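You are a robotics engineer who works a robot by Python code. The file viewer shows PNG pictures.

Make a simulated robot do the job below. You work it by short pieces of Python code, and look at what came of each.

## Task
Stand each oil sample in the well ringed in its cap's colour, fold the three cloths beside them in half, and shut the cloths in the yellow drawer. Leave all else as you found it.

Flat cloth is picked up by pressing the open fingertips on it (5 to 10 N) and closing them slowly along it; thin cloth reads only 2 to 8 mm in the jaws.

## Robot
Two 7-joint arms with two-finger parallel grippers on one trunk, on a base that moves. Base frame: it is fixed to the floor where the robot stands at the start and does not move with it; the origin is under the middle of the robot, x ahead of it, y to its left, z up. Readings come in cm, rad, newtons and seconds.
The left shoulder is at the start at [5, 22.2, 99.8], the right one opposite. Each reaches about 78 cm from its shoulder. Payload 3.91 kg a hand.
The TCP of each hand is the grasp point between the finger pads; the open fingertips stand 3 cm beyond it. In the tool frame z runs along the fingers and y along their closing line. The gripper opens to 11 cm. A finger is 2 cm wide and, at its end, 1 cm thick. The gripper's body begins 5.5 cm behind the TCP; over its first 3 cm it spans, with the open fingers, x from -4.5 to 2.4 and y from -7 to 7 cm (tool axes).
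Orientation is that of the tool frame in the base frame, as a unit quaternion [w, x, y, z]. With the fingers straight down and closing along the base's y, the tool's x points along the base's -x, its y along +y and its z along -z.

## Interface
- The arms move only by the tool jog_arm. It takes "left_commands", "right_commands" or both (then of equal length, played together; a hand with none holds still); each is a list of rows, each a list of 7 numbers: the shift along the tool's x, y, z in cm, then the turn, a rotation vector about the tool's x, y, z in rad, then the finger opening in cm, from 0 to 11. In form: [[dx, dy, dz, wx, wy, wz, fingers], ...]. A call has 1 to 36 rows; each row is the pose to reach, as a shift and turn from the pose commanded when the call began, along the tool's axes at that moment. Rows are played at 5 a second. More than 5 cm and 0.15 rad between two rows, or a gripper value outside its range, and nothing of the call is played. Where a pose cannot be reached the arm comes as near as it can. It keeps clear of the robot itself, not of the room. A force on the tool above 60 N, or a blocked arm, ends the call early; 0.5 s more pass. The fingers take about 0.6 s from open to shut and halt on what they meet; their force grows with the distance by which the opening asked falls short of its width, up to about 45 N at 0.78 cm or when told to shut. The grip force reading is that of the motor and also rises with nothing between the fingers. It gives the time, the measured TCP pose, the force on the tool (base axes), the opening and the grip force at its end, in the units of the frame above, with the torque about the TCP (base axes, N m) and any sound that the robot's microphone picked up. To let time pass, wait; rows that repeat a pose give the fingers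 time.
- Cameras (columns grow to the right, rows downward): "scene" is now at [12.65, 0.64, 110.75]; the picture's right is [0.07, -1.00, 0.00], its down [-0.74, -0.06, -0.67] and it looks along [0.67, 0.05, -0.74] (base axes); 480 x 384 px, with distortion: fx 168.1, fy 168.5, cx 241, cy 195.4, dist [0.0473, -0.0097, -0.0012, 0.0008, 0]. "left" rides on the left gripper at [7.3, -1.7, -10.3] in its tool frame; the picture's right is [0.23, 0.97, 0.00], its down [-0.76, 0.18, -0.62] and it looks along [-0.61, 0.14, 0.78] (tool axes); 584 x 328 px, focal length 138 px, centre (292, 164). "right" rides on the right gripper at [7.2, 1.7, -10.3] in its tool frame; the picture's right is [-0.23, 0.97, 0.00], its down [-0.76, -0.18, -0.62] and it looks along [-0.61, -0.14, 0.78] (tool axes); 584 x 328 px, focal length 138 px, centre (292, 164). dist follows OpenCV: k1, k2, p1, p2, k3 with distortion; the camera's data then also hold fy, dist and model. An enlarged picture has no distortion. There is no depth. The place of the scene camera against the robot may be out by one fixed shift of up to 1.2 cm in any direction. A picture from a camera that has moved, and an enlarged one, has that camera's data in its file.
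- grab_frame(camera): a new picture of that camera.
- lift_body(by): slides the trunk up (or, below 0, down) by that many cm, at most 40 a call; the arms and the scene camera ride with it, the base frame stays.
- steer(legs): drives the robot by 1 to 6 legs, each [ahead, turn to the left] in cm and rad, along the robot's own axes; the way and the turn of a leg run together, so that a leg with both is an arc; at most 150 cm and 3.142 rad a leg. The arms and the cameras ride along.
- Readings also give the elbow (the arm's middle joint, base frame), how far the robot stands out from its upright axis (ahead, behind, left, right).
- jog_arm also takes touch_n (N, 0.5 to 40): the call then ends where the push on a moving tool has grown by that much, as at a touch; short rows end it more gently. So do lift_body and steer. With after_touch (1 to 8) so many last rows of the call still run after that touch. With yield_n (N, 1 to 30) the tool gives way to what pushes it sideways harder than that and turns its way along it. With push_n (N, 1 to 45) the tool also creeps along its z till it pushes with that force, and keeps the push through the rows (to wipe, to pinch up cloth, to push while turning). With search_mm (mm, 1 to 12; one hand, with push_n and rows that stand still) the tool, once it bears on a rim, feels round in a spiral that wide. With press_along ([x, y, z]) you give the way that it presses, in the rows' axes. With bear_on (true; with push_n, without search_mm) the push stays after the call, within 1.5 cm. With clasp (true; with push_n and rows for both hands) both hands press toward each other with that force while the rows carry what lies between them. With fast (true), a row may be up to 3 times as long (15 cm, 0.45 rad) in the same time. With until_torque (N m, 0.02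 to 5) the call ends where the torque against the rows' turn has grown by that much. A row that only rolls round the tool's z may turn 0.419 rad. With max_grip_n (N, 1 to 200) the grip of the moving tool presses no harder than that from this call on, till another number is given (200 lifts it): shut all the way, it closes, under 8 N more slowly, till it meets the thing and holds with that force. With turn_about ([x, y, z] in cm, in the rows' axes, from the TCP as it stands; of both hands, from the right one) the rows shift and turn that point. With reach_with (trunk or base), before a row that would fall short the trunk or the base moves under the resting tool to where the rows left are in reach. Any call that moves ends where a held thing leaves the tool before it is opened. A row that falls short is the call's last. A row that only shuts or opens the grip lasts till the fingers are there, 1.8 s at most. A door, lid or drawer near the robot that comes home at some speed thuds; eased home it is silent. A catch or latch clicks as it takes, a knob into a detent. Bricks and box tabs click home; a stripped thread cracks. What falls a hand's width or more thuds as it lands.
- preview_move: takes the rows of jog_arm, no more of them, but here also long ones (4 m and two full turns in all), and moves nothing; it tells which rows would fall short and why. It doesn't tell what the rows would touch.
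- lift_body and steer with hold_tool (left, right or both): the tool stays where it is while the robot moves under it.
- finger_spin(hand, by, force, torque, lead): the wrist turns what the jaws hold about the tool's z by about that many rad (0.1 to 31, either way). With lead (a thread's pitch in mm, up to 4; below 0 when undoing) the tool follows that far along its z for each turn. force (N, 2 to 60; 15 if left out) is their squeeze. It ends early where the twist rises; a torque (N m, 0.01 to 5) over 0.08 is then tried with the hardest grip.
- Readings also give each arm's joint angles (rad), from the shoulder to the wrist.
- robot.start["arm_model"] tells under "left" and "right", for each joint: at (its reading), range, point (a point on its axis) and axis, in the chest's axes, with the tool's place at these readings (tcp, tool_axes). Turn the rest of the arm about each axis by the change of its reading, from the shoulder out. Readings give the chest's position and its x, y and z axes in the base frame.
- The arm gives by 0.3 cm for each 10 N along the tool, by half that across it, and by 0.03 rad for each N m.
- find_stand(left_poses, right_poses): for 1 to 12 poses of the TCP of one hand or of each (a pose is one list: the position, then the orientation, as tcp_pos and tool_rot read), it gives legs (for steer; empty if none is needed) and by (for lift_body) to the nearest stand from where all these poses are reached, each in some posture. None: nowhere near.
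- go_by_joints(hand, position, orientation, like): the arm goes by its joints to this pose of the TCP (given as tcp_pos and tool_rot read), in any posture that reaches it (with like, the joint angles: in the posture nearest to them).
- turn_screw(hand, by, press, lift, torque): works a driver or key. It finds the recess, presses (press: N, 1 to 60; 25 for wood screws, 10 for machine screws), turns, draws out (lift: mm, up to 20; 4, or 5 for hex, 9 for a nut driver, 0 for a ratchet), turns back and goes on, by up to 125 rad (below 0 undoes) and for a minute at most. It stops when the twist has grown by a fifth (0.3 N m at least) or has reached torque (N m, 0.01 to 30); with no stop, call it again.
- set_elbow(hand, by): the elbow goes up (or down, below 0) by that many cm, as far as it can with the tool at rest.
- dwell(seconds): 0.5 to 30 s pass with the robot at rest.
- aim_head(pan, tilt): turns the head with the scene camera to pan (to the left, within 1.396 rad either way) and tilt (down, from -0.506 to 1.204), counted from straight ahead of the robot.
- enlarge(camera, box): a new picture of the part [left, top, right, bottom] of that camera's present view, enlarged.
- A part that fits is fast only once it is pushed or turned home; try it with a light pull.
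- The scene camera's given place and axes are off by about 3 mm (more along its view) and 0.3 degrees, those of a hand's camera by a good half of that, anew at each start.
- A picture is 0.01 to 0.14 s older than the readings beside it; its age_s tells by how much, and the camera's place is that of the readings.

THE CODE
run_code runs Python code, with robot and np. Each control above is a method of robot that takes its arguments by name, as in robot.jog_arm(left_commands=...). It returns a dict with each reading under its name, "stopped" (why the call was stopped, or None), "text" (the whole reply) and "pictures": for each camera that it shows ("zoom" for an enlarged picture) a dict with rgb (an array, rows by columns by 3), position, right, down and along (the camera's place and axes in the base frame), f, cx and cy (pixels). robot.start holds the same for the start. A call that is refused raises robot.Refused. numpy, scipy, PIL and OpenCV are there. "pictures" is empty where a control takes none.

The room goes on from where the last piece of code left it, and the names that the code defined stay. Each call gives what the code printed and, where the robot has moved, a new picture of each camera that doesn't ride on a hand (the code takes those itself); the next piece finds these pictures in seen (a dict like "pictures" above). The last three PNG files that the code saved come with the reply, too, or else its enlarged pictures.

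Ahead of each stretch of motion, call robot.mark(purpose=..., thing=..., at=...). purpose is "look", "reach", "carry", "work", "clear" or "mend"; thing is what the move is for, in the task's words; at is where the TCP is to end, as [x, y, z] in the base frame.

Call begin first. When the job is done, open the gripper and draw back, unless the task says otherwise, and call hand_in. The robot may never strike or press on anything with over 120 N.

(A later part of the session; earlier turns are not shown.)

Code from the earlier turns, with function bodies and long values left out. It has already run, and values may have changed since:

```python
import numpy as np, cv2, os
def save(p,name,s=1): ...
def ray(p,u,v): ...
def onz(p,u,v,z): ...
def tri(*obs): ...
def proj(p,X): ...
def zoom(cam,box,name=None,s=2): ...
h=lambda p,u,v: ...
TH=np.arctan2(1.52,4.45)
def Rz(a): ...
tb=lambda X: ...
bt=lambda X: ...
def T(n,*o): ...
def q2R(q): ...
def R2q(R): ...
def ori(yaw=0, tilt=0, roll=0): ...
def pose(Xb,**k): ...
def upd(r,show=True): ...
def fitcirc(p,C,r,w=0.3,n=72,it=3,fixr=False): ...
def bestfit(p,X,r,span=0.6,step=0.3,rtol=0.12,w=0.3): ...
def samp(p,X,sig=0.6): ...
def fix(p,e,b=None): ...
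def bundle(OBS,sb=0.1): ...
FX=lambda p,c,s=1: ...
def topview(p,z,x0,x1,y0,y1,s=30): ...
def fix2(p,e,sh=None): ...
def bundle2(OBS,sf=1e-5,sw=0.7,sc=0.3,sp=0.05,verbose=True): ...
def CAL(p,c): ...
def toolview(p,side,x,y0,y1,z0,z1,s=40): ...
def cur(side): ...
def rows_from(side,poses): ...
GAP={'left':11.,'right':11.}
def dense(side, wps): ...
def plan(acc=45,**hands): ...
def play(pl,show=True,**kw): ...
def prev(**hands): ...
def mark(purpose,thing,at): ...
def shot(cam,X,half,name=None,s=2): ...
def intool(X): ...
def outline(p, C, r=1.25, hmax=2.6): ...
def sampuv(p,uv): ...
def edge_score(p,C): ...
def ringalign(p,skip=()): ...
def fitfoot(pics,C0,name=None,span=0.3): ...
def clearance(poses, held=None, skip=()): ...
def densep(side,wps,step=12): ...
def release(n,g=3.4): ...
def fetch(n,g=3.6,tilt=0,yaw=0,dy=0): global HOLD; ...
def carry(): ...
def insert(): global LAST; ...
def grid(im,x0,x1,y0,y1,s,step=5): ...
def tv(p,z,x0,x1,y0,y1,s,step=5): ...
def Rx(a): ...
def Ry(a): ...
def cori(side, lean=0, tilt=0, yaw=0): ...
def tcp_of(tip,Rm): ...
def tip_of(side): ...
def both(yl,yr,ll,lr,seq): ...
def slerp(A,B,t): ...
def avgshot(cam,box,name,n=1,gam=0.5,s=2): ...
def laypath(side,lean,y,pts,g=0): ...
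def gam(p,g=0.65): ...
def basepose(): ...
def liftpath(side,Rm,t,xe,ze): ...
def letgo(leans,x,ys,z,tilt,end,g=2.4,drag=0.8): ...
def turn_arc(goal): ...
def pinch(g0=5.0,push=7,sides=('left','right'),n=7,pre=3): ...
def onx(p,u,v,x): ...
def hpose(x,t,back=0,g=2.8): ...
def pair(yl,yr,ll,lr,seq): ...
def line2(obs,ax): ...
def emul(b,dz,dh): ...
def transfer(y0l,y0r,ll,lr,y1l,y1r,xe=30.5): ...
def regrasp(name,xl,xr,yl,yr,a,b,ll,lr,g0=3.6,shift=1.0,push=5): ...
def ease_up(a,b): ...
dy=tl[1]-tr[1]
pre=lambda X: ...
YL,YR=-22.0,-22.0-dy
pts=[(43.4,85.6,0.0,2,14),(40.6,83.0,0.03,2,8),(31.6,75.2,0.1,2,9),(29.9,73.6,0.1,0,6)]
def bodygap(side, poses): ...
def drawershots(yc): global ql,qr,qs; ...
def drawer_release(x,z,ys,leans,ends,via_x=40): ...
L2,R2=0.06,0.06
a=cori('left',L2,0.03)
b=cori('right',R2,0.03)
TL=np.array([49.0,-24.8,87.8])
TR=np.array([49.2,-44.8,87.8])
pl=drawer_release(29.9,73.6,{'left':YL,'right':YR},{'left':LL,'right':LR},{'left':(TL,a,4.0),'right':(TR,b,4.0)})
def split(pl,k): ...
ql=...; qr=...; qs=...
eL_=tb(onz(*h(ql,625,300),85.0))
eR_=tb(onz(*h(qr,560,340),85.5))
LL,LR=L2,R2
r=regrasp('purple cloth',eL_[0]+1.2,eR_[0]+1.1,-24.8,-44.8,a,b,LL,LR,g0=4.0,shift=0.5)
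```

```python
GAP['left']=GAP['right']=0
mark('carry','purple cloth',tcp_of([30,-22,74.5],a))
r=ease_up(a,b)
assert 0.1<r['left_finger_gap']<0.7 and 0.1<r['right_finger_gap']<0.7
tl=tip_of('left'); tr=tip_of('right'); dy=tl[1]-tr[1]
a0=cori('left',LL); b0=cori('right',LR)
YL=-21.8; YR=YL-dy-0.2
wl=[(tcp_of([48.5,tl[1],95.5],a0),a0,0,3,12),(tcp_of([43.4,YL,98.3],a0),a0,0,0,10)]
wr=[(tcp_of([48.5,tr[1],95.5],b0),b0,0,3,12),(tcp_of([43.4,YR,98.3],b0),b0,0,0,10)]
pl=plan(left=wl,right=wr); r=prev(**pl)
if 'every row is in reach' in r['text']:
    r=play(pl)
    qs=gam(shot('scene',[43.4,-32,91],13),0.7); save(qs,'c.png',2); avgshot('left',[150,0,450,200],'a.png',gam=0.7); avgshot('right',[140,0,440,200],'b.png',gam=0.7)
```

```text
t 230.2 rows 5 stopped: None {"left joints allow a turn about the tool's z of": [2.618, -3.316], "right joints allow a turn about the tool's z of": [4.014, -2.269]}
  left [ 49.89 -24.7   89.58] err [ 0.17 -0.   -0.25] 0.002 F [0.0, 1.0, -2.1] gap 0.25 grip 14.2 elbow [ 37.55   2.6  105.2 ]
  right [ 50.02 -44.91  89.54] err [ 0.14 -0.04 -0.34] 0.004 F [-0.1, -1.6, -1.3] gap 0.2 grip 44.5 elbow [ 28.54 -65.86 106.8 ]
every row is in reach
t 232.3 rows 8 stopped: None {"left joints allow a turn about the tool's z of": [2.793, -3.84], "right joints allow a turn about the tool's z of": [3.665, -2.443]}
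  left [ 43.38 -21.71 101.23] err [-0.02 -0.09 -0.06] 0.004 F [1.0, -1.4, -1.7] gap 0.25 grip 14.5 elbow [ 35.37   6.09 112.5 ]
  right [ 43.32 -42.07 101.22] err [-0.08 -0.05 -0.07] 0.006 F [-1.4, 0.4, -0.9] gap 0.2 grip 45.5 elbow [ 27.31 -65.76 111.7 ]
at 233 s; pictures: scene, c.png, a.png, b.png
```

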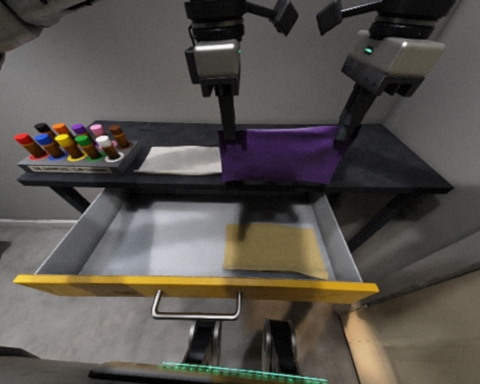

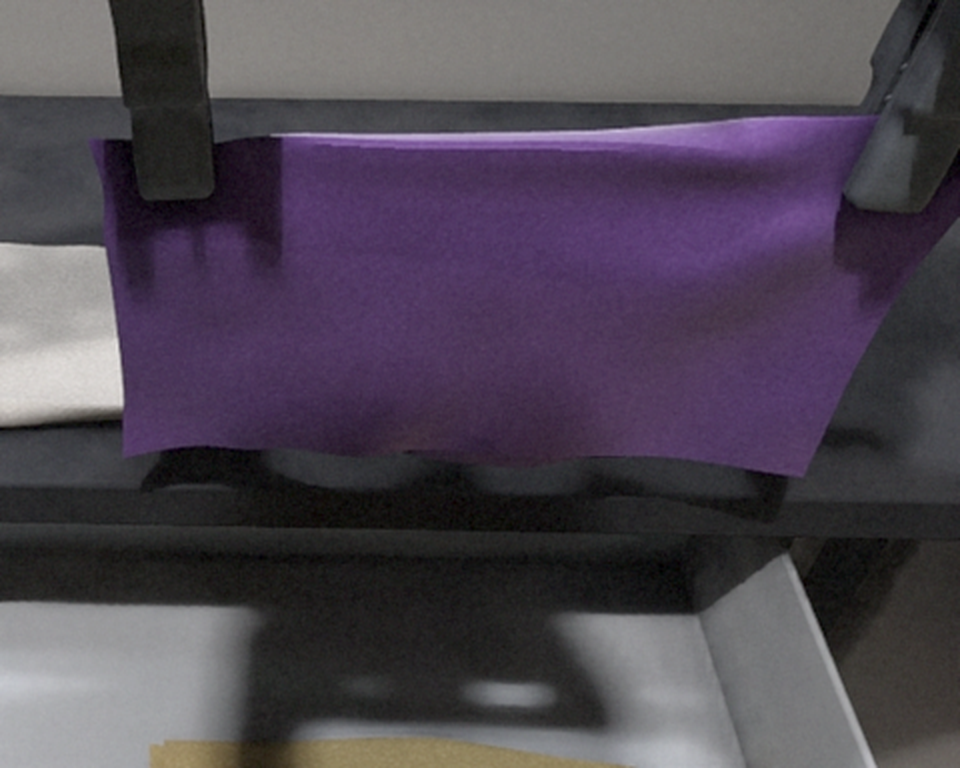

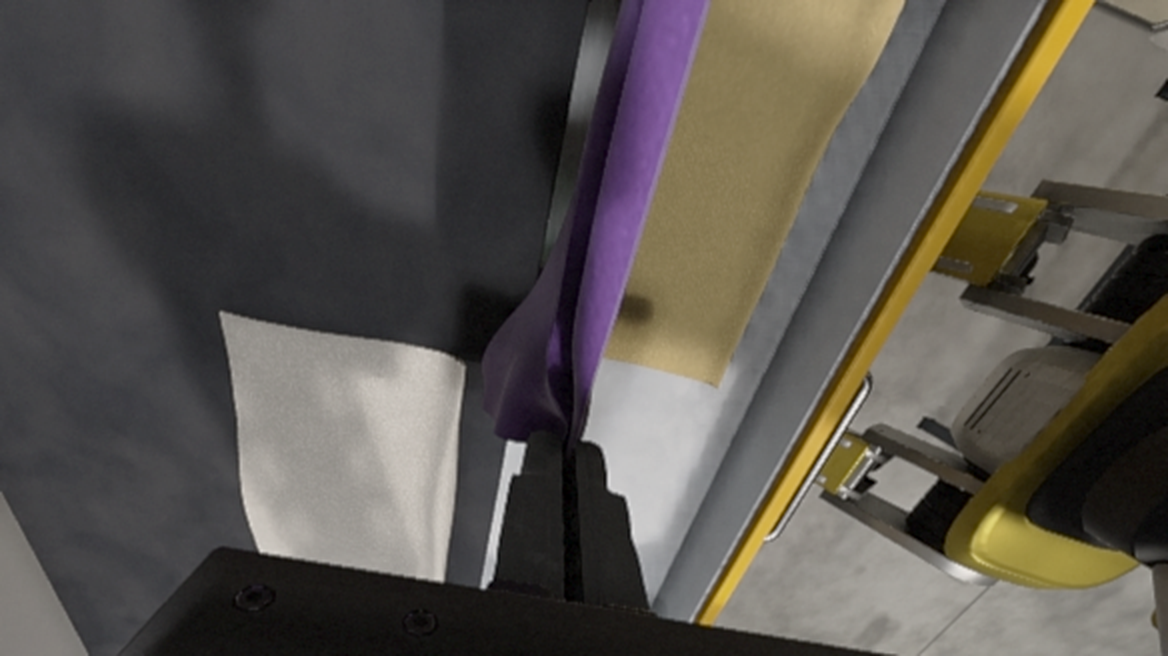

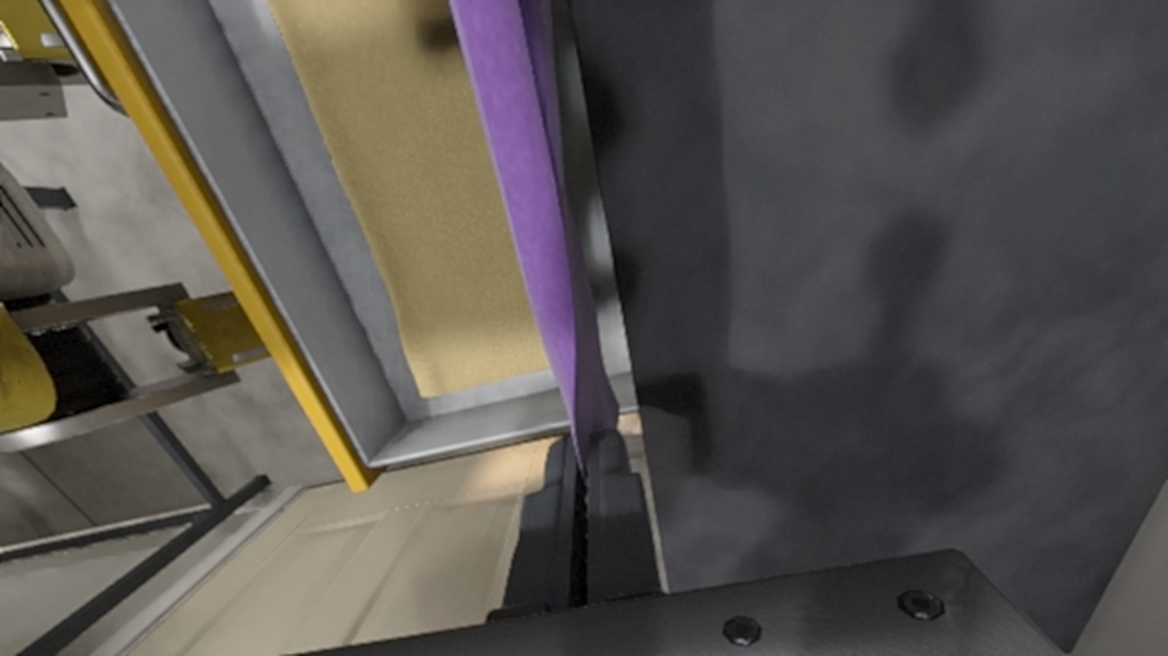

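```python
qa=avgshot('left',[245,60,330,150],'a.png',gam=0.5)
qb=avgshot('scene',[205,115,285,195],'b.png',gam=0.5)
print('near hem',onx(*h(qs,123,456),43.3),onx(*h(qs,500,465),43.3),onx(*h(qs,805,476),43.3),'top',onx(*h(qs,92,140),43.4),onx(*h(qs,860,117),43.4))
```

```text
near hem [ 43.3  -19.3   87.33] [ 43.3  -33.05  87.2 ] [ 43.3  -44.17  86.91] top [ 43.4  -19.43  99.38] [ 43.4  -40.66 100.31]
at 234 s; pictures: a.png, b.png
```

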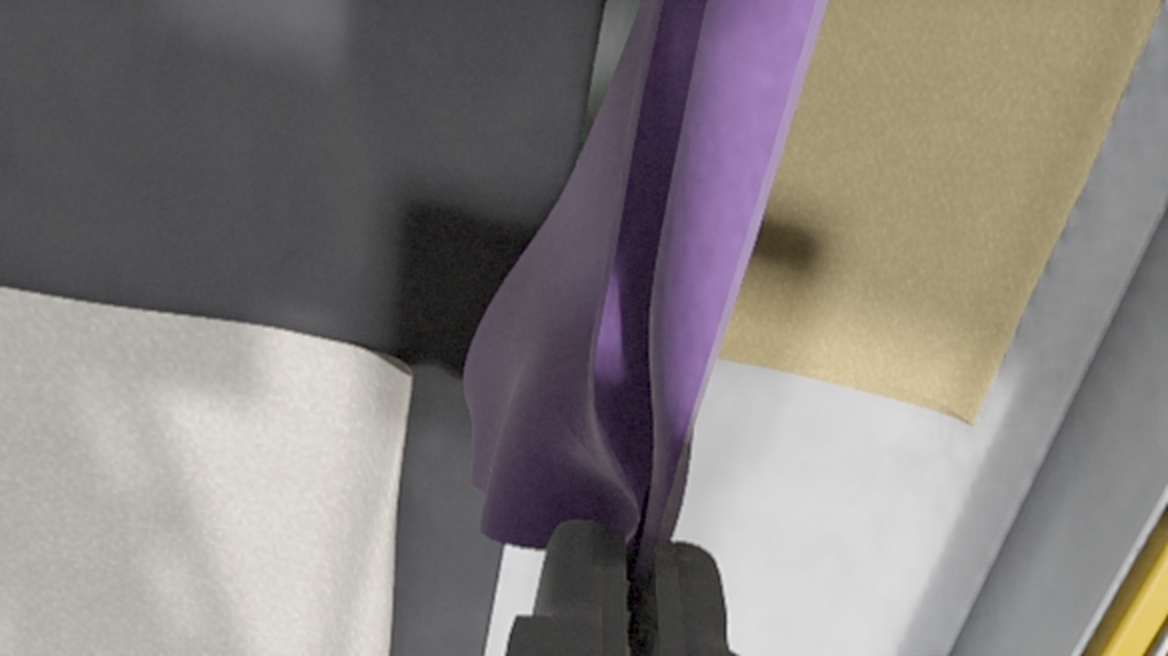

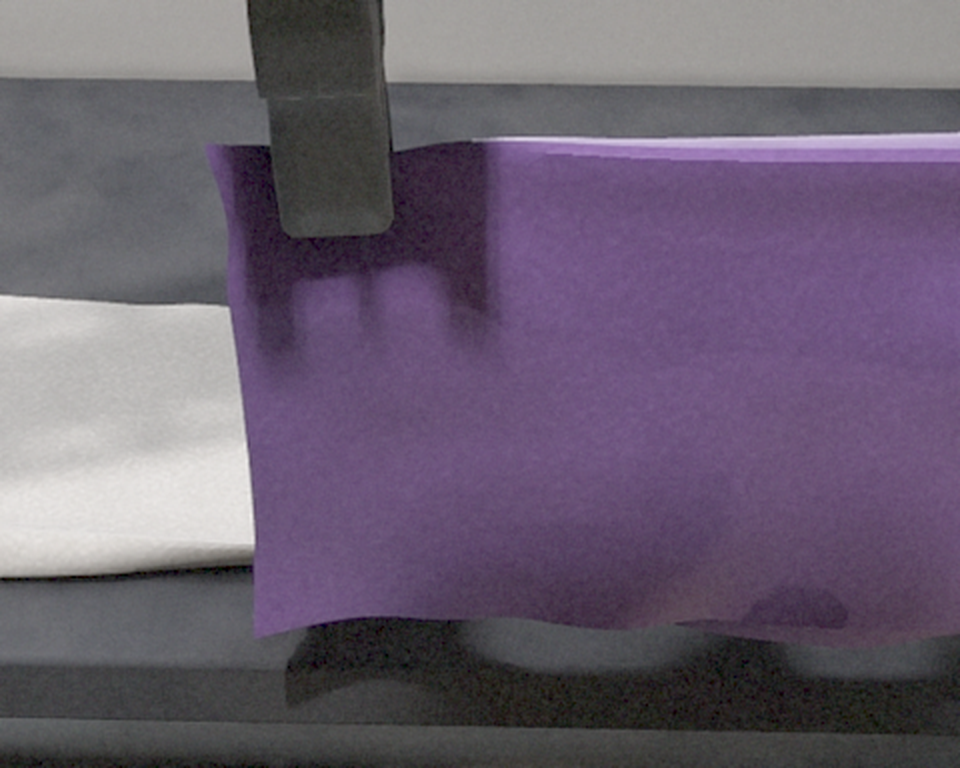

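```python
YL=9.0; YR=YL-dy-0.3
pts=[(42.0,96.5,0.0,5,20),(42.0,84.0,0.0,2,13),(39.6,81.4,0.03,2,8),(31.6,74.8,0.1,2,9),(30.2,73.6,0.1,0,6)]
pl=plan(left=laypath('left',LL,YL,pts),right=laypath('right',LR,YR,pts))
print([bodygap(s,pl[s]) for s in pl],clearance(pl['left'])); r=prev(**pl)
if 'every row is in reach' in r['text']:
    mark('carry','purple cloth',pl['left'][-1][0]); r=play(pl); drawershots(-1)
```

```text
[np.float64(0.6560663480784967), np.float64(0.6560663480784967)] 5.873021607701614
every row is in reach
t 239.5 rows 24 stopped: None {"left joints allow a turn about the tool's z of": [2.094, -3.84], "right joints allow a turn about the tool's z of": [2.618, -3.316]}
  left [29.87  9.34 76.76] err [-0.03  0.16  0.14] 0.01 F [1.1, -2.6, -0.1] gap 0.25 grip 14.7 elbow [  6.5   27.69 104.  ]
  right [ 29.96 -11.27  76.65] err [0.05 0.05 0.03] 0.004 F [-0.2, 1.0, 1.5] gap 0.2 grip 44.8 elbow [ 34.81 -38.84 105.2 ]
at 240 s; pictures: scene, a.png, b.png, top.png
```

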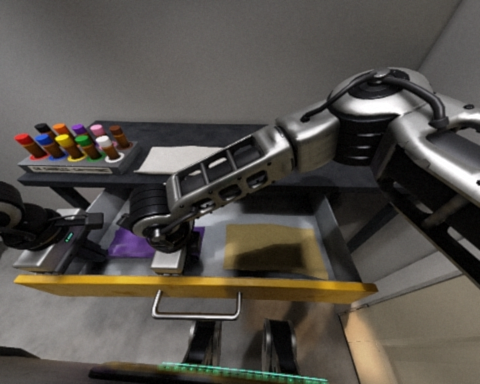

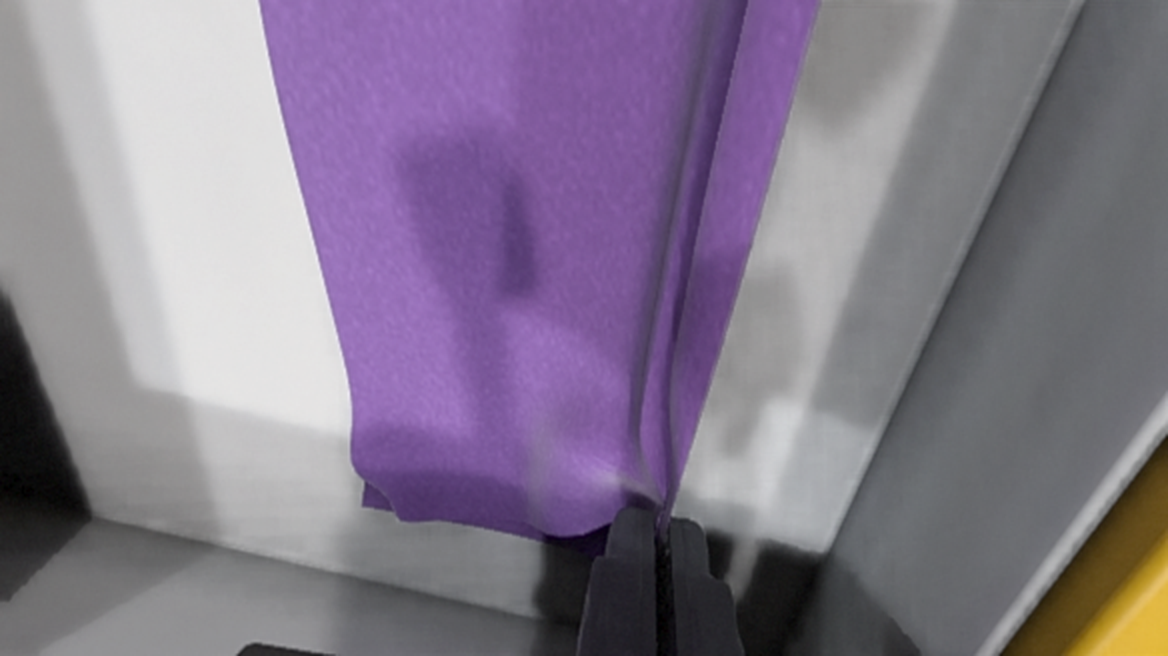

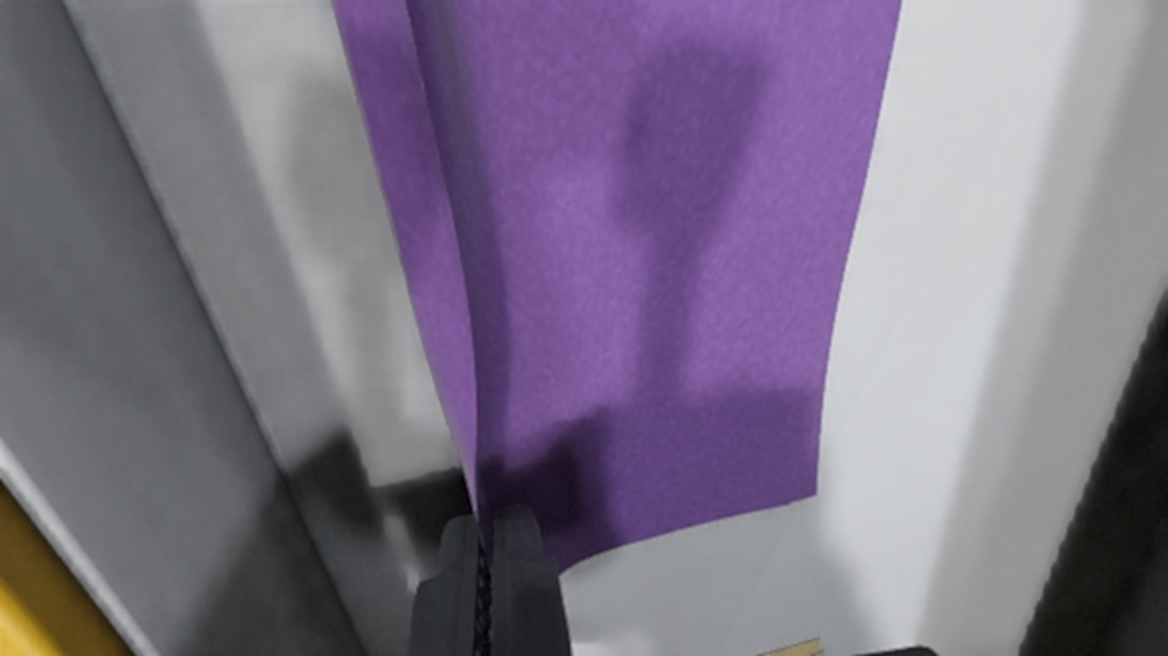

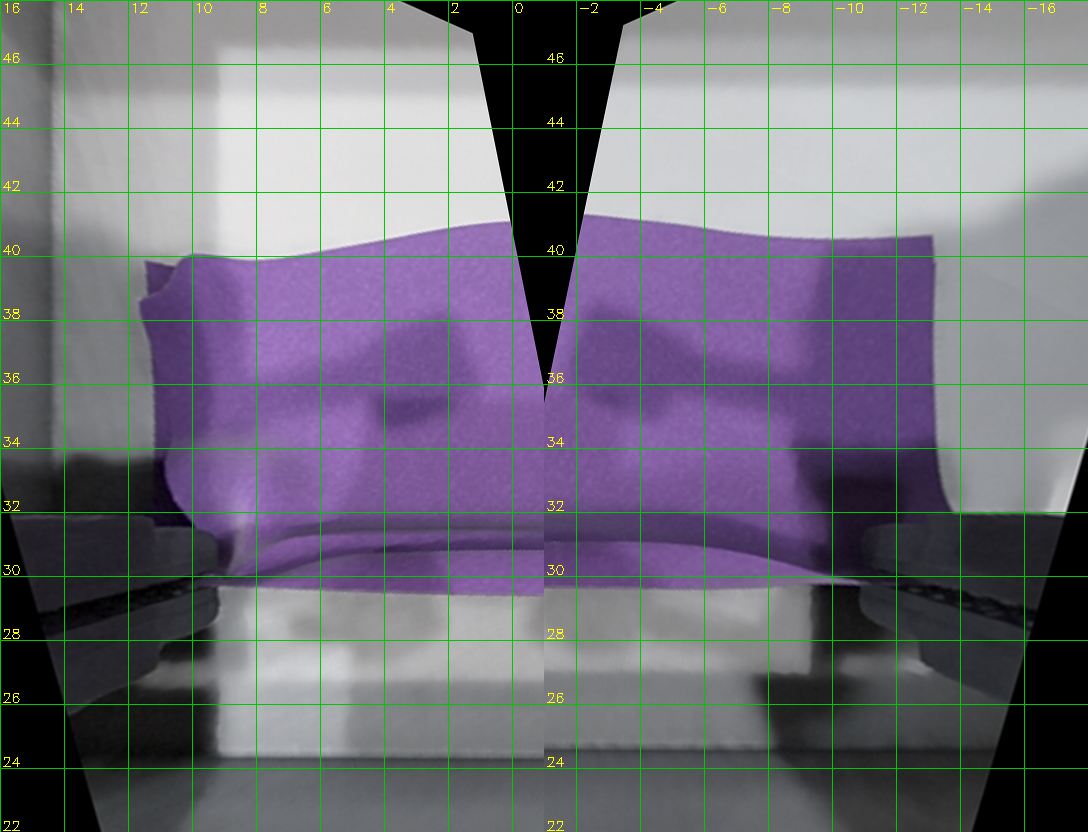

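```python
print(YL,YR,LL,LR,GAP)
print(tip_of('left'),tip_of('right'))
```

```text
9.0 -11.139173085172125 0.06 0.06 {'left': 0.0, 'right': 0.0}
[30.15  9.17 73.78] [ 30.25 -11.08  73.67]
at 240 s; pictures: none, as the robot has not moved
```

```python
a=cori('left',0.03,0.03); b=cori('right',0.1,0.03)
pl=drawer_release(30.2,73.6,{'left':YL,'right':YR},{'left':LL,'right':LR},{'left':(np.array([49.2,2.3,87.2]),a,3.6),'right':(np.array([49.2,-18.4,87.2]),b,3.6)})
print(len(pl['left']),bodygap('left',pl['left']),bodygap('right',pl['right']),clearance(pl['left']))
r=prev(**pl); print(r['text'][:600])
for (p,Rm,g),(q,Rn,g2) in zip(pl['left'],pl['right']): print(np.round(p,1),np.round(q,1),round(g,1))
```

```text
14 0.7931846736842658 0.7320333413440352 5.254330562805191
every row is in reach
every row is in reach
[29.8  9.2 76.7] [ 29.8 -11.3  76.7] 1.0
[29.2  9.2 76.9] [ 29.2 -11.3  76.9] 1.8
[28.1  9.2 77.6] [ 28.1 -11.3  77.6] 1.9
[28.4  9.2 79.8] [ 28.4 -11.3  79.8] 2.2
[29.1  9.1 82.4] [ 29.1 -11.4  82.4] 2.6
[31.1  8.4 84.9] [ 31.1 -12.2  84.9] 2.8
[33.6  7.4 87.5] [ 33.6 -13.2  87.5] 3.0
[36.2  6.4 90.2] [ 36.2 -14.3  90.2] 3.3
[38.9  5.5 92.6] [ 38.9 -15.4  92.6] 3.5
[42.1  4.4 93.5] [ 42.1 -16.5  93.5] 3.6
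[45.3  3.5 93.2] [ 45.3 -17.5  93.2] 3.6
[48.1  2.7 92.7] [ 48.1 -18.4  92.7] 3.6
[49.1  2.4 91.3] [ 49.1 -18.7  91.3] 3.6
[49.1  2.4 90.2] [ 49.1 -18.7  90.2] 3.6
at 240 s; pictures: scene
```

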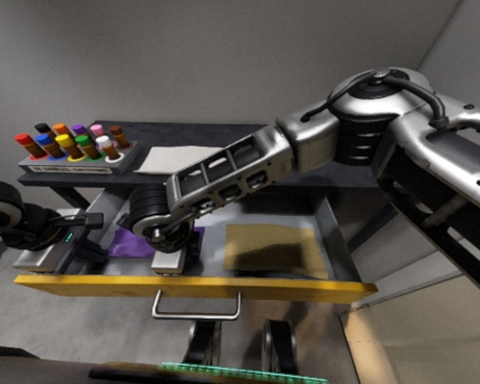

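```python
mark('clear','purple cloth',pl['left'][-1][0])
r=play(pl)
ql=gam(CAL(robot.grab_frame(camera='left')['pictures']['left'],'l'),0.8); qr=gam(CAL(robot.grab_frame(camera='right')['pictures']['right'],'r'),0.8)
save(ql,'a.png',2); save(qr,'b.png',2)
print(tip_of('left'),tip_of('right'))
```

```text
t 243.3 rows 14 stopped: None {"left joints allow a turn about the tool's z of": [2.094, -3.665], "right joints allow a turn about the tool's z of": [3.491, -2.618]}
  left [49.13  2.55 90.27] err [0.02 0.16 0.07] 0.006 F [0.0, 0.0, -0.4] gap 3.55 grip 0.0 elbow [ 26.63  21.34 104.6 ]
  right [ 49.03 -18.84  90.21] err [-0.08 -0.14  0.03] 0.004 F [-1.1, -0.3, -0.9] gap 3.6 grip 0.0 elbow [ 35.49 -46.46 108.6 ]
[49.23  2.46 87.27] [ 49.13 -18.55  87.23]
at 243 s; pictures: scene, a.png, b.png
```

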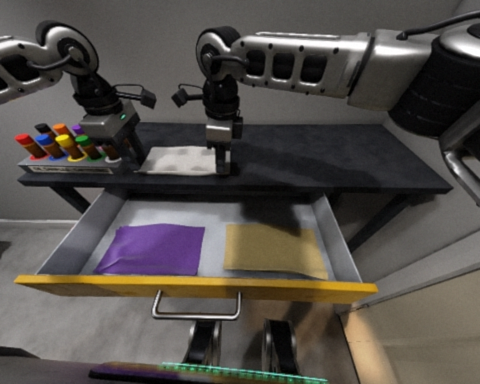

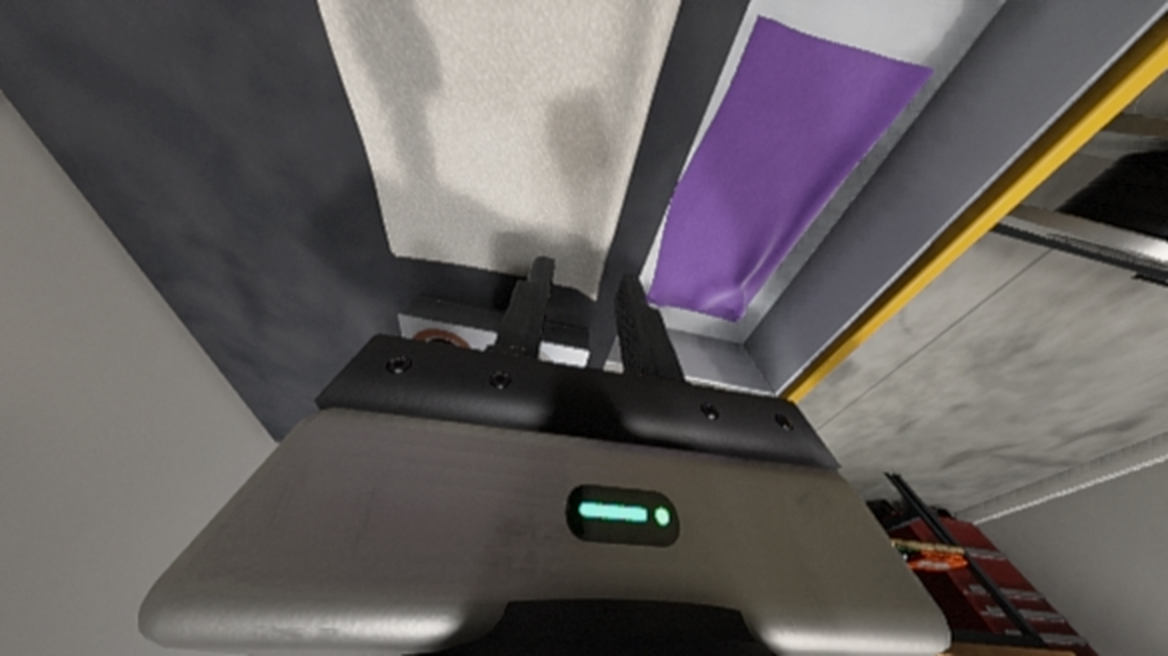

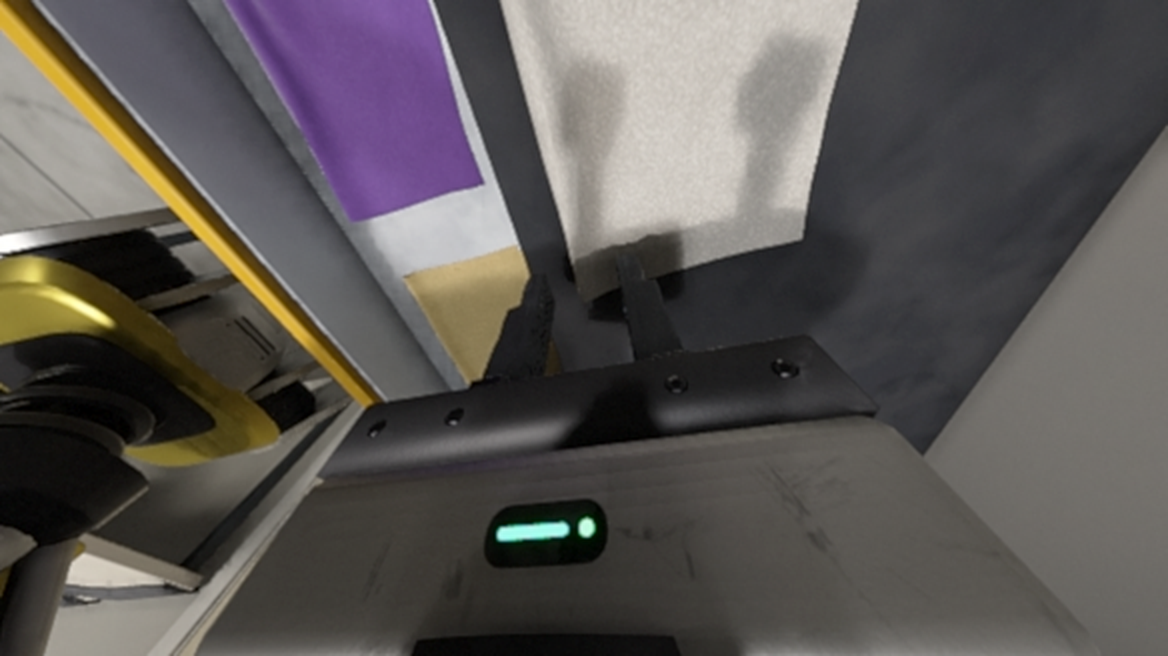

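```python
for u,v in [(597,299),(605,265),(620,215),(640,130),(675,5),(392,254)]: print('L',tb(onz(*h(ql,u,v),84.9)))
for u,v in [(584,302),(574,270),(560,210),(540,130),(500,5),(804,238)]: print('R',tb(onz(*h(qr,u,v),84.9)))
z1=gam(CAL(zoom('left',[310,0,480,175]),'l'),0.7); save(z1,'a.png',2)
z2=gam(CAL(zoom('scene',[85,205,225,290]),'s'),0.7); save(z2,'b.png',2)
save(np.concatenate([tv(ql,71.4,22,48,-2,16,32,2),tv(qr,71.4,22,48,-20,-2,32,2)],1),'top.png')
```

```text
L [47.91  4.69 84.9 ]
L [48.06  2.21 84.9 ]
L [48.06 -0.83 84.9 ]
L [48.32 -4.72 84.9 ]
L [48.37 -8.75 84.9 ]
L [60.99  4.7  84.9 ]
R [ 48.55 -20.8   84.9 ]
R [ 48.45 -18.52  84.9 ]
R [ 48.55 -15.03  84.9 ]
R [ 48.59 -11.4   84.9 ]
R [48.3  -7.19 84.9 ]
R [ 61.87 -19.69  84.9 ]
at 243 s; pictures: a.png, b.png, top.png
```

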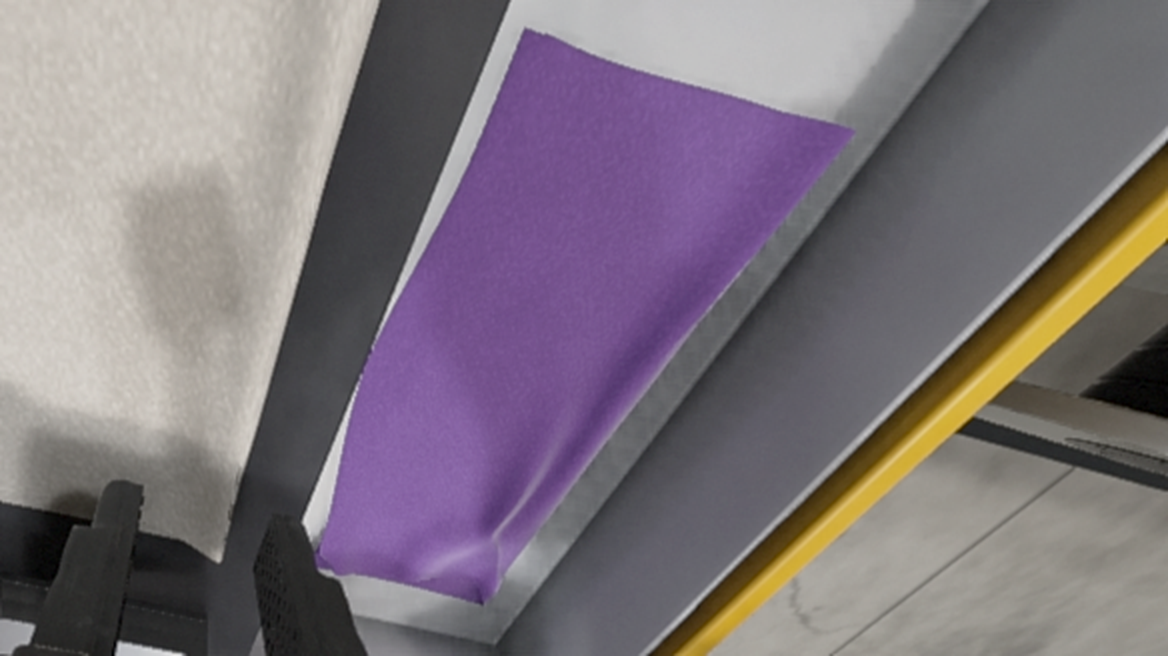

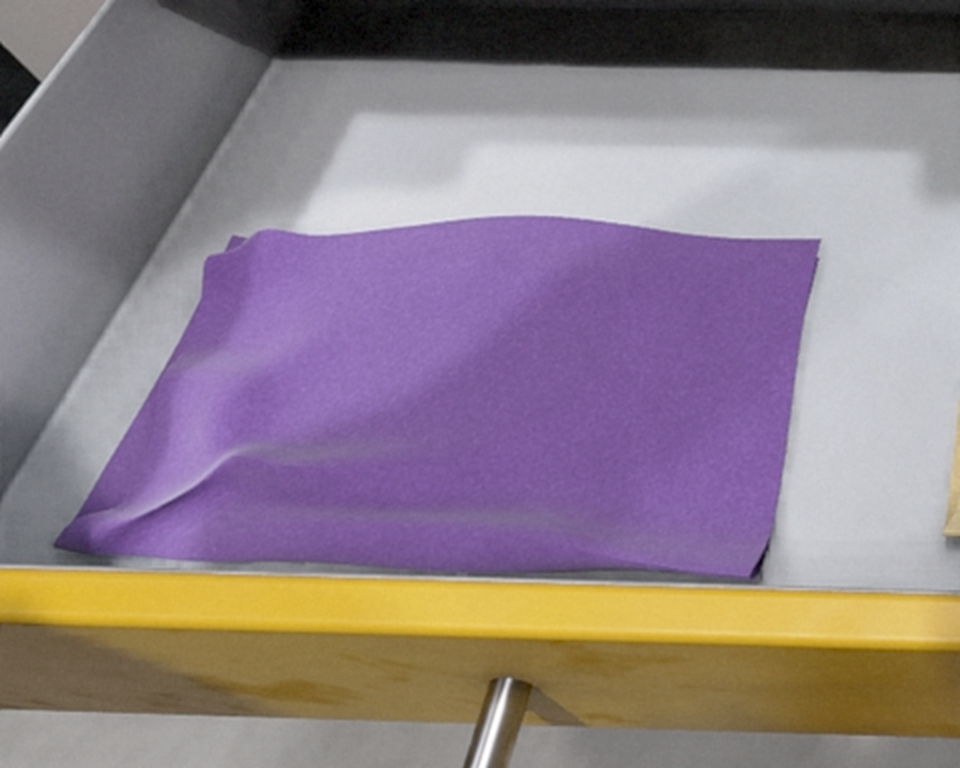

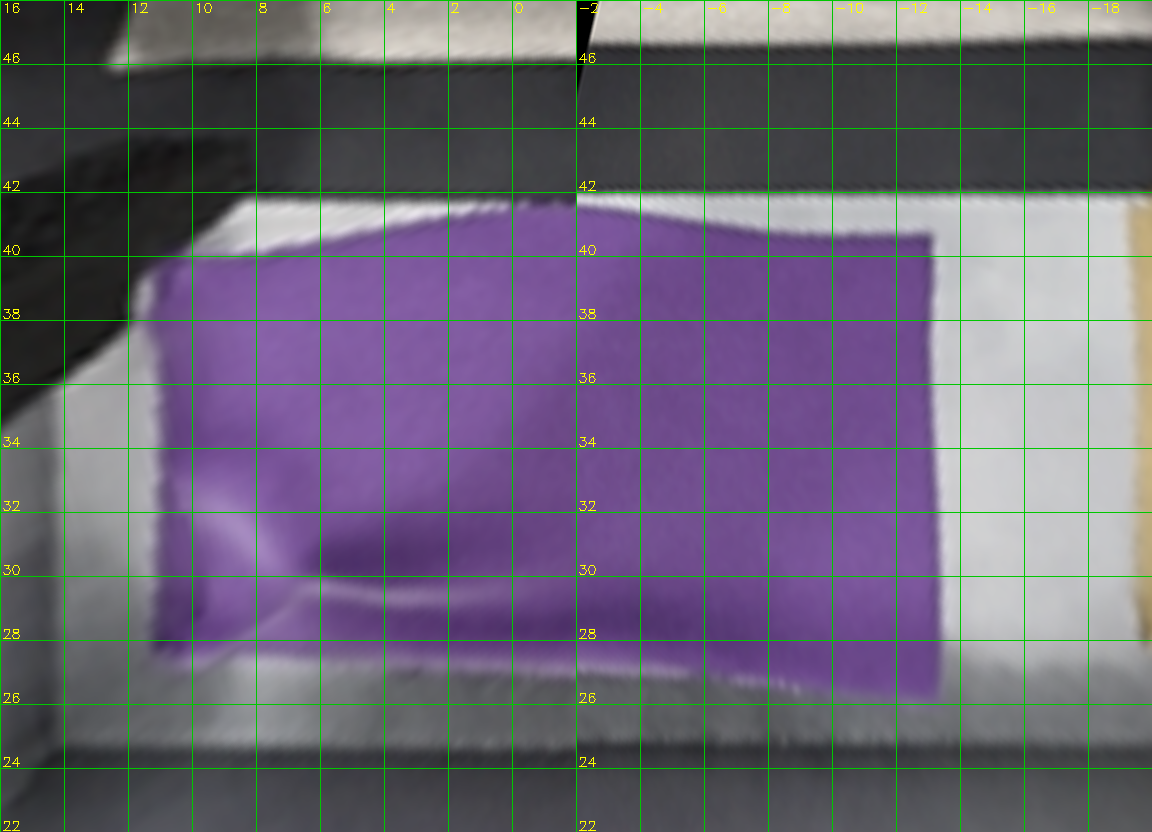

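```python
try:
    print('ripple',T(h(z1,497,538),h(z2,238,450)))
    print('near-left corner',T(h(z1,484,603),h(z2,55,546)))
    print('near-right corner',T(h(z1,853,130),h(z2,752,576)))
    print('far-right corner',T(h(z1,526,29),h(z2,820,239)))
except Exception as e: print(e)
```

```text
({'position': array([ 49.26,  12.1 , 101.05]), 'right': array([-0.85, -0.53, -0.03]), 'down': array([-0.44,  0.67,  0.6 ]), 'along': array([-0.3 ,  0.52, -0.8 ]), 'f': 259.4, 'cx': 98.9, 'cy': 307.4, 'age_s': 0.039, 'rgb': array([[[199, 194, 187],
        [201, 195, 188],
        [202, 195, 188],
        ...,
        [109, 110, 112],
        [110, 111, 113],
        [111, 111, 114]],

       [[198, 192, 185],
        [199, 193, 186],
        [200, 193, 186],
        ...,
        [109, 109, 112],
        [110, 110, 113],
        [111, 112, 114]],

       [[198, 192, 184],
        [199, 191, 184],
        [198, 191, 184],
        ...,
        [110, 110, 113],
        [110, 111, 114],
        [111, 111, 114]],

       ...,

       [[153, 153, 156],
        [156, 156, 159],
        [156, 155, 158],
        ...,
        [146, 144, 137],
        [146, 144, 137],
        [146, 142, 137]],

       [[153, 152, 155],
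        [153, 153, 156],
        [153, 153, 155],
        ...,
        [146, 144, 137],
        [147, 145, 137],
        [147, 144, 137]],

       [[ 92,  92,  96],
        [ 94,  93,  97],
        [104, 103, 105],
        ...,
        [147, 145, 137],
        [147, 145, 138],
        [146, 143, 137]]], shape=(328, 584, 3), dtype=uint8)}, 248.25, 268.75) [ 11.12 -77.8  187.39] [0.0] bench [-14.62 -77.22 187.39]
ripple [ 11.12 -77.8  187.39]
({'position': array([ 49.26,  12.1 , 101.05]), 'right': array([-0.85, -0.53, -0.03]), 'down': array([-0.44,  0.67,  0.6 ]), 'along': array([-0.3 ,  0.52, -0.8 ]), 'f': 259.4, 'cx': 98.9, 'cy': 307.4, 'age_s': 0.039, 'rgb': array([[[199, 194, 187],
        [201, 195, 188],
        [202, 195, 188],
        ...,
        [109, 110, 112],
        [110, 111, 113],
        [111, 111, 114]],

       [[198, 192, 185],
        [199, 193, 186],
        [200, 193, 186],
        ...,
        [109, 109, 112],
        [110, 110, 113],
        [111, 112, 114]],

       [[198, 192, 184],
        [199, 191, 184],
        [198, 191, 184],
        ...,
        [110, 110, 113],
        [110, 111, 114],
        [111, 111, 114]],

       ...,

       [[153, 153, 156],
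        [156, 156, 159],
        [156, 155, 158],
        ...,
        [146, 144, 137],
        [146, 144, 137],
        [146, 142, 137]],

       [[153, 152, 155],
        [153, 153, 156],
        [153, 153, 155],
        ...,
        [146, 144, 137],
        [147, 145, 137],
        [147, 144, 137]],

       [[ 92,  92,  96],
        [ 94,  93,  97],
        [104, 103, 105],
        ...,
        [147, 145, 137],
        [147, 145, 138],
        [146, 143, 137]]], shape=(328, 584, 3), dtype=uint8)}, 241.75, 301.25) [21.49 -5.38 99.47] [0.0] bench [ 18.59 -12.03  99.47]
near-left corner [21.49 -5.38 99.47]
({'position': array([ 49.26,  12.1 , 101.05]), 'right': array([-0.85, -0.53, -0.03]), 'down': array([-0.44,  0.67,  0.6 ]), 'along': array([-0.3 ,  0.52, -0.8 ]), 'f': 259.4, 'cx': 98.9, 'cy': 307.4, 'age_s': 0.039, 'rgb': array([[[199, 194, 187],
        [201, 195, 188],
        [202, 195, 188],
        ...,
        [109, 110, 112],
        [110, 111, 113],
        [111, 111, 114]],

       [[198, 192, 185],
        [199, 193, 186],
        [200, 193, 186],
        ...,
        [109, 109, 112],
        [110, 110, 113],
        [111, 112, 114]],

       [[198, 192, 184],
        [199, 191, 184],
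        [198, 191, 184],
        ...,
        [110, 110, 113],
        [110, 111, 114],
        [111, 111, 114]],

       ...,

       [[153, 153, 156],
        [156, 156, 159],
        [156, 155, 158],
        ...,
        [146, 144, 137],
        [146, 144, 137],
        [146, 142, 137]],

       [[153, 152, 155],
        [153, 153, 156],
        [153, 153, 155],
        ...,
        [146, 144, 137],
        [147, 145, 137],
        [147, 144, 137]],

       [[ 92,  92,  96],
        [ 94,  93,  97],
        [104, 103, 105],
        ...,
        [147, 145, 137],
        [147, 145, 138],
        [146, 143, 137]]], shape=(328, 584, 3), dtype=uint8)}, 426.25, 64.75) [ 14.64 -29.95 146.92] [0.0] bench [  4.17 -33.08 146.92]
near-right corner [ 14.64 -29.95 146.92]
({'position': array([ 49.26,  12.1 , 101.05]), 'right': array([-0.85, -0.53, -0.03]), 'down': array([-0.44,  0.67,  0.6 ]), 'along': array([-0.3 ,  0.52, -0.8 ]), 'f': 259.4, 'cx': 98.9, 'cy': 307.4, 'age_s': 0.039, 'rgb': array([[[199, 194, 187],
        [201, 195, 188],
        [202, 195, 188],
        ...,
        [109, 110, 112],
        [110, 111, 113],
        [111, 111, 114]],

       [[198, 192, 185],
        [199, 193, 186],
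        [200, 193, 186],
        ...,
        [109, 109, 112],
        [110, 110, 113],
        [111, 112, 114]],

       [[198, 192, 184],
        [199, 191, 184],
        [198, 191, 184],
        ...,
        [110, 110, 113],
        [110, 111, 114],
        [111, 111, 114]],

       ...,

       [[153, 153, 156],
        [156, 156, 159],
        [156, 155, 158],
        ...,
        [146, 144, 137],
        [146, 144, 137],
        [146, 142, 137]],

       [[153, 152, 155],
        [153, 153, 156],
        [153, 153, 155],
        ...,
        [146, 144, 137],
        [147, 145, 137],
        [147, 144, 137]],

       [[ 92,  92,  96],
        [ 94,  93,  97],
        [104, 103, 105],
        ...,
        [147, 145, 137],
        [147, 145, 138],
        [146, 143, 137]]], shape=(328, 584, 3), dtype=uint8)}, 262.75, 14.25) [ 11.74 -27.17 133.5 ] [0.0] bench [  2.32 -29.51 133.5 ]
far-right corner [ 11.74 -27.17 133.5 ]
at 243 s; pictures: none, as the robot has not moved
```

```python
_=T('ripple',h(z1,497,538),h(z2,238,450))
_=T('near-left corner',h(z1,484,603),h(z2,55,546))
_=T('near-right corner',h(z1,853,130),h(z2,752,576))
_=T('far-right corner',h(z1,526,29),h(z2,820,239))
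_=T('far mid',h(z1,385,325),h(z2,520,216))
z3=gam(CAL(zoom('left',[315,110,395,170]),'l'),0.7); save(z3,'a.png',2)
z4=gam(CAL(zoom('scene',[85,215,165,279]),'s'),0.7); save(z4,'b.png',2)
```

```text
ripple [26.79 15.38 72.65] [0.16, 0.16] bench [30.32  5.9  72.65]
near-left corner [22.2  19.5  71.36] [0.05, 0.05] bench [27.31 11.28 71.36]
near-right corner [29.56 -4.11 72.29] [0.01, 0.01] bench [ 26.64 -13.44  72.29]
far-right corner [42.54  0.51 71.2 ] [0.0, 0.0] bench [ 40.43 -13.26  71.2 ]
far mid [39.4  11.51 72.16] [1.07, 1.07] bench [41.   -1.85 72.16]
at 243 s; pictures: a.png, b.png
```

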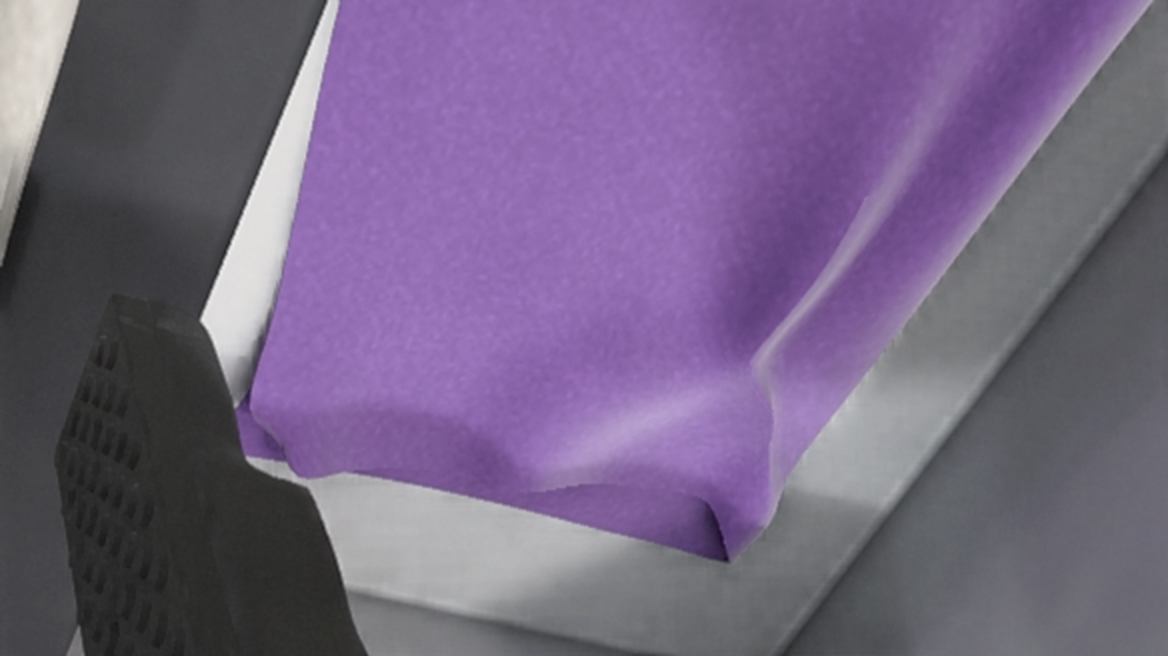

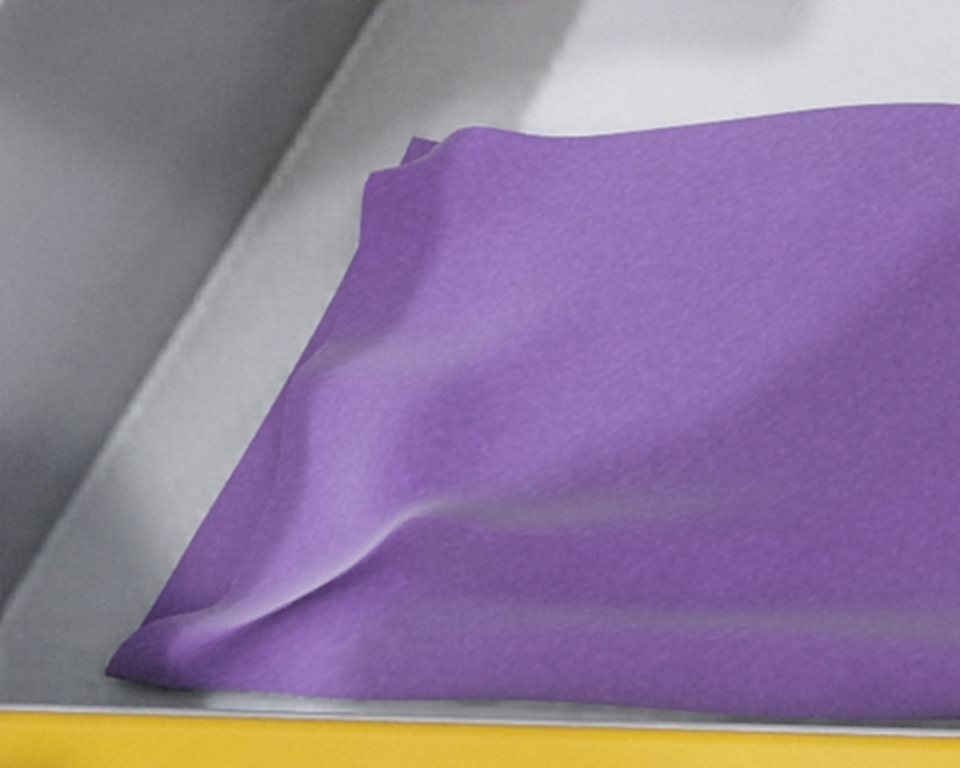

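```python
LL,LR=0.03,0.1
mark('reach','white cloth',tcp_of([48.9,2.3,84.6],a))
r=regrasp('white cloth',48.06+0.85,48.45+0.9,2.3,-18.4,a,b,LL,LR,g0=3.6,shift=1.0)
GAP['left']=GAP['right']=0
pl_=gam(CAL(zoom('left',[220,80,380,190]),'l'),0.8); pr_=gam(CAL(zoom('right',[220,80,380,190]),'r'),0.8); save(pl_,'a.png',2); save(pr_,'b.png',2)
```

```text
t 246.7 rows 10 stopped: None {"left joints allow a turn about the tool's z of": [2.094, -3.84], "right joints allow a turn about the tool's z of": [3.491, -2.443]}
  left [49.73  2.33 87.28] err [-0.1   0.01 -0.35] 0.007 F [-3.7, 0.6, 6.8] gap 0.72 grip 9.7 elbow [ 26.97  21.11 103.5 ]
  right [ 50.14 -18.62  87.33] err [-0.14  0.08 -0.33] 0.003 F [-4.1, -3.1, 4.8] gap 0.2 grip 45.0 elbow [ 35.74 -45.71 106.9 ]
[49.82  2.23 84.28] [ 50.24 -18.32  84.35]
at 247 s; pictures: scene, a.png, b.png
```

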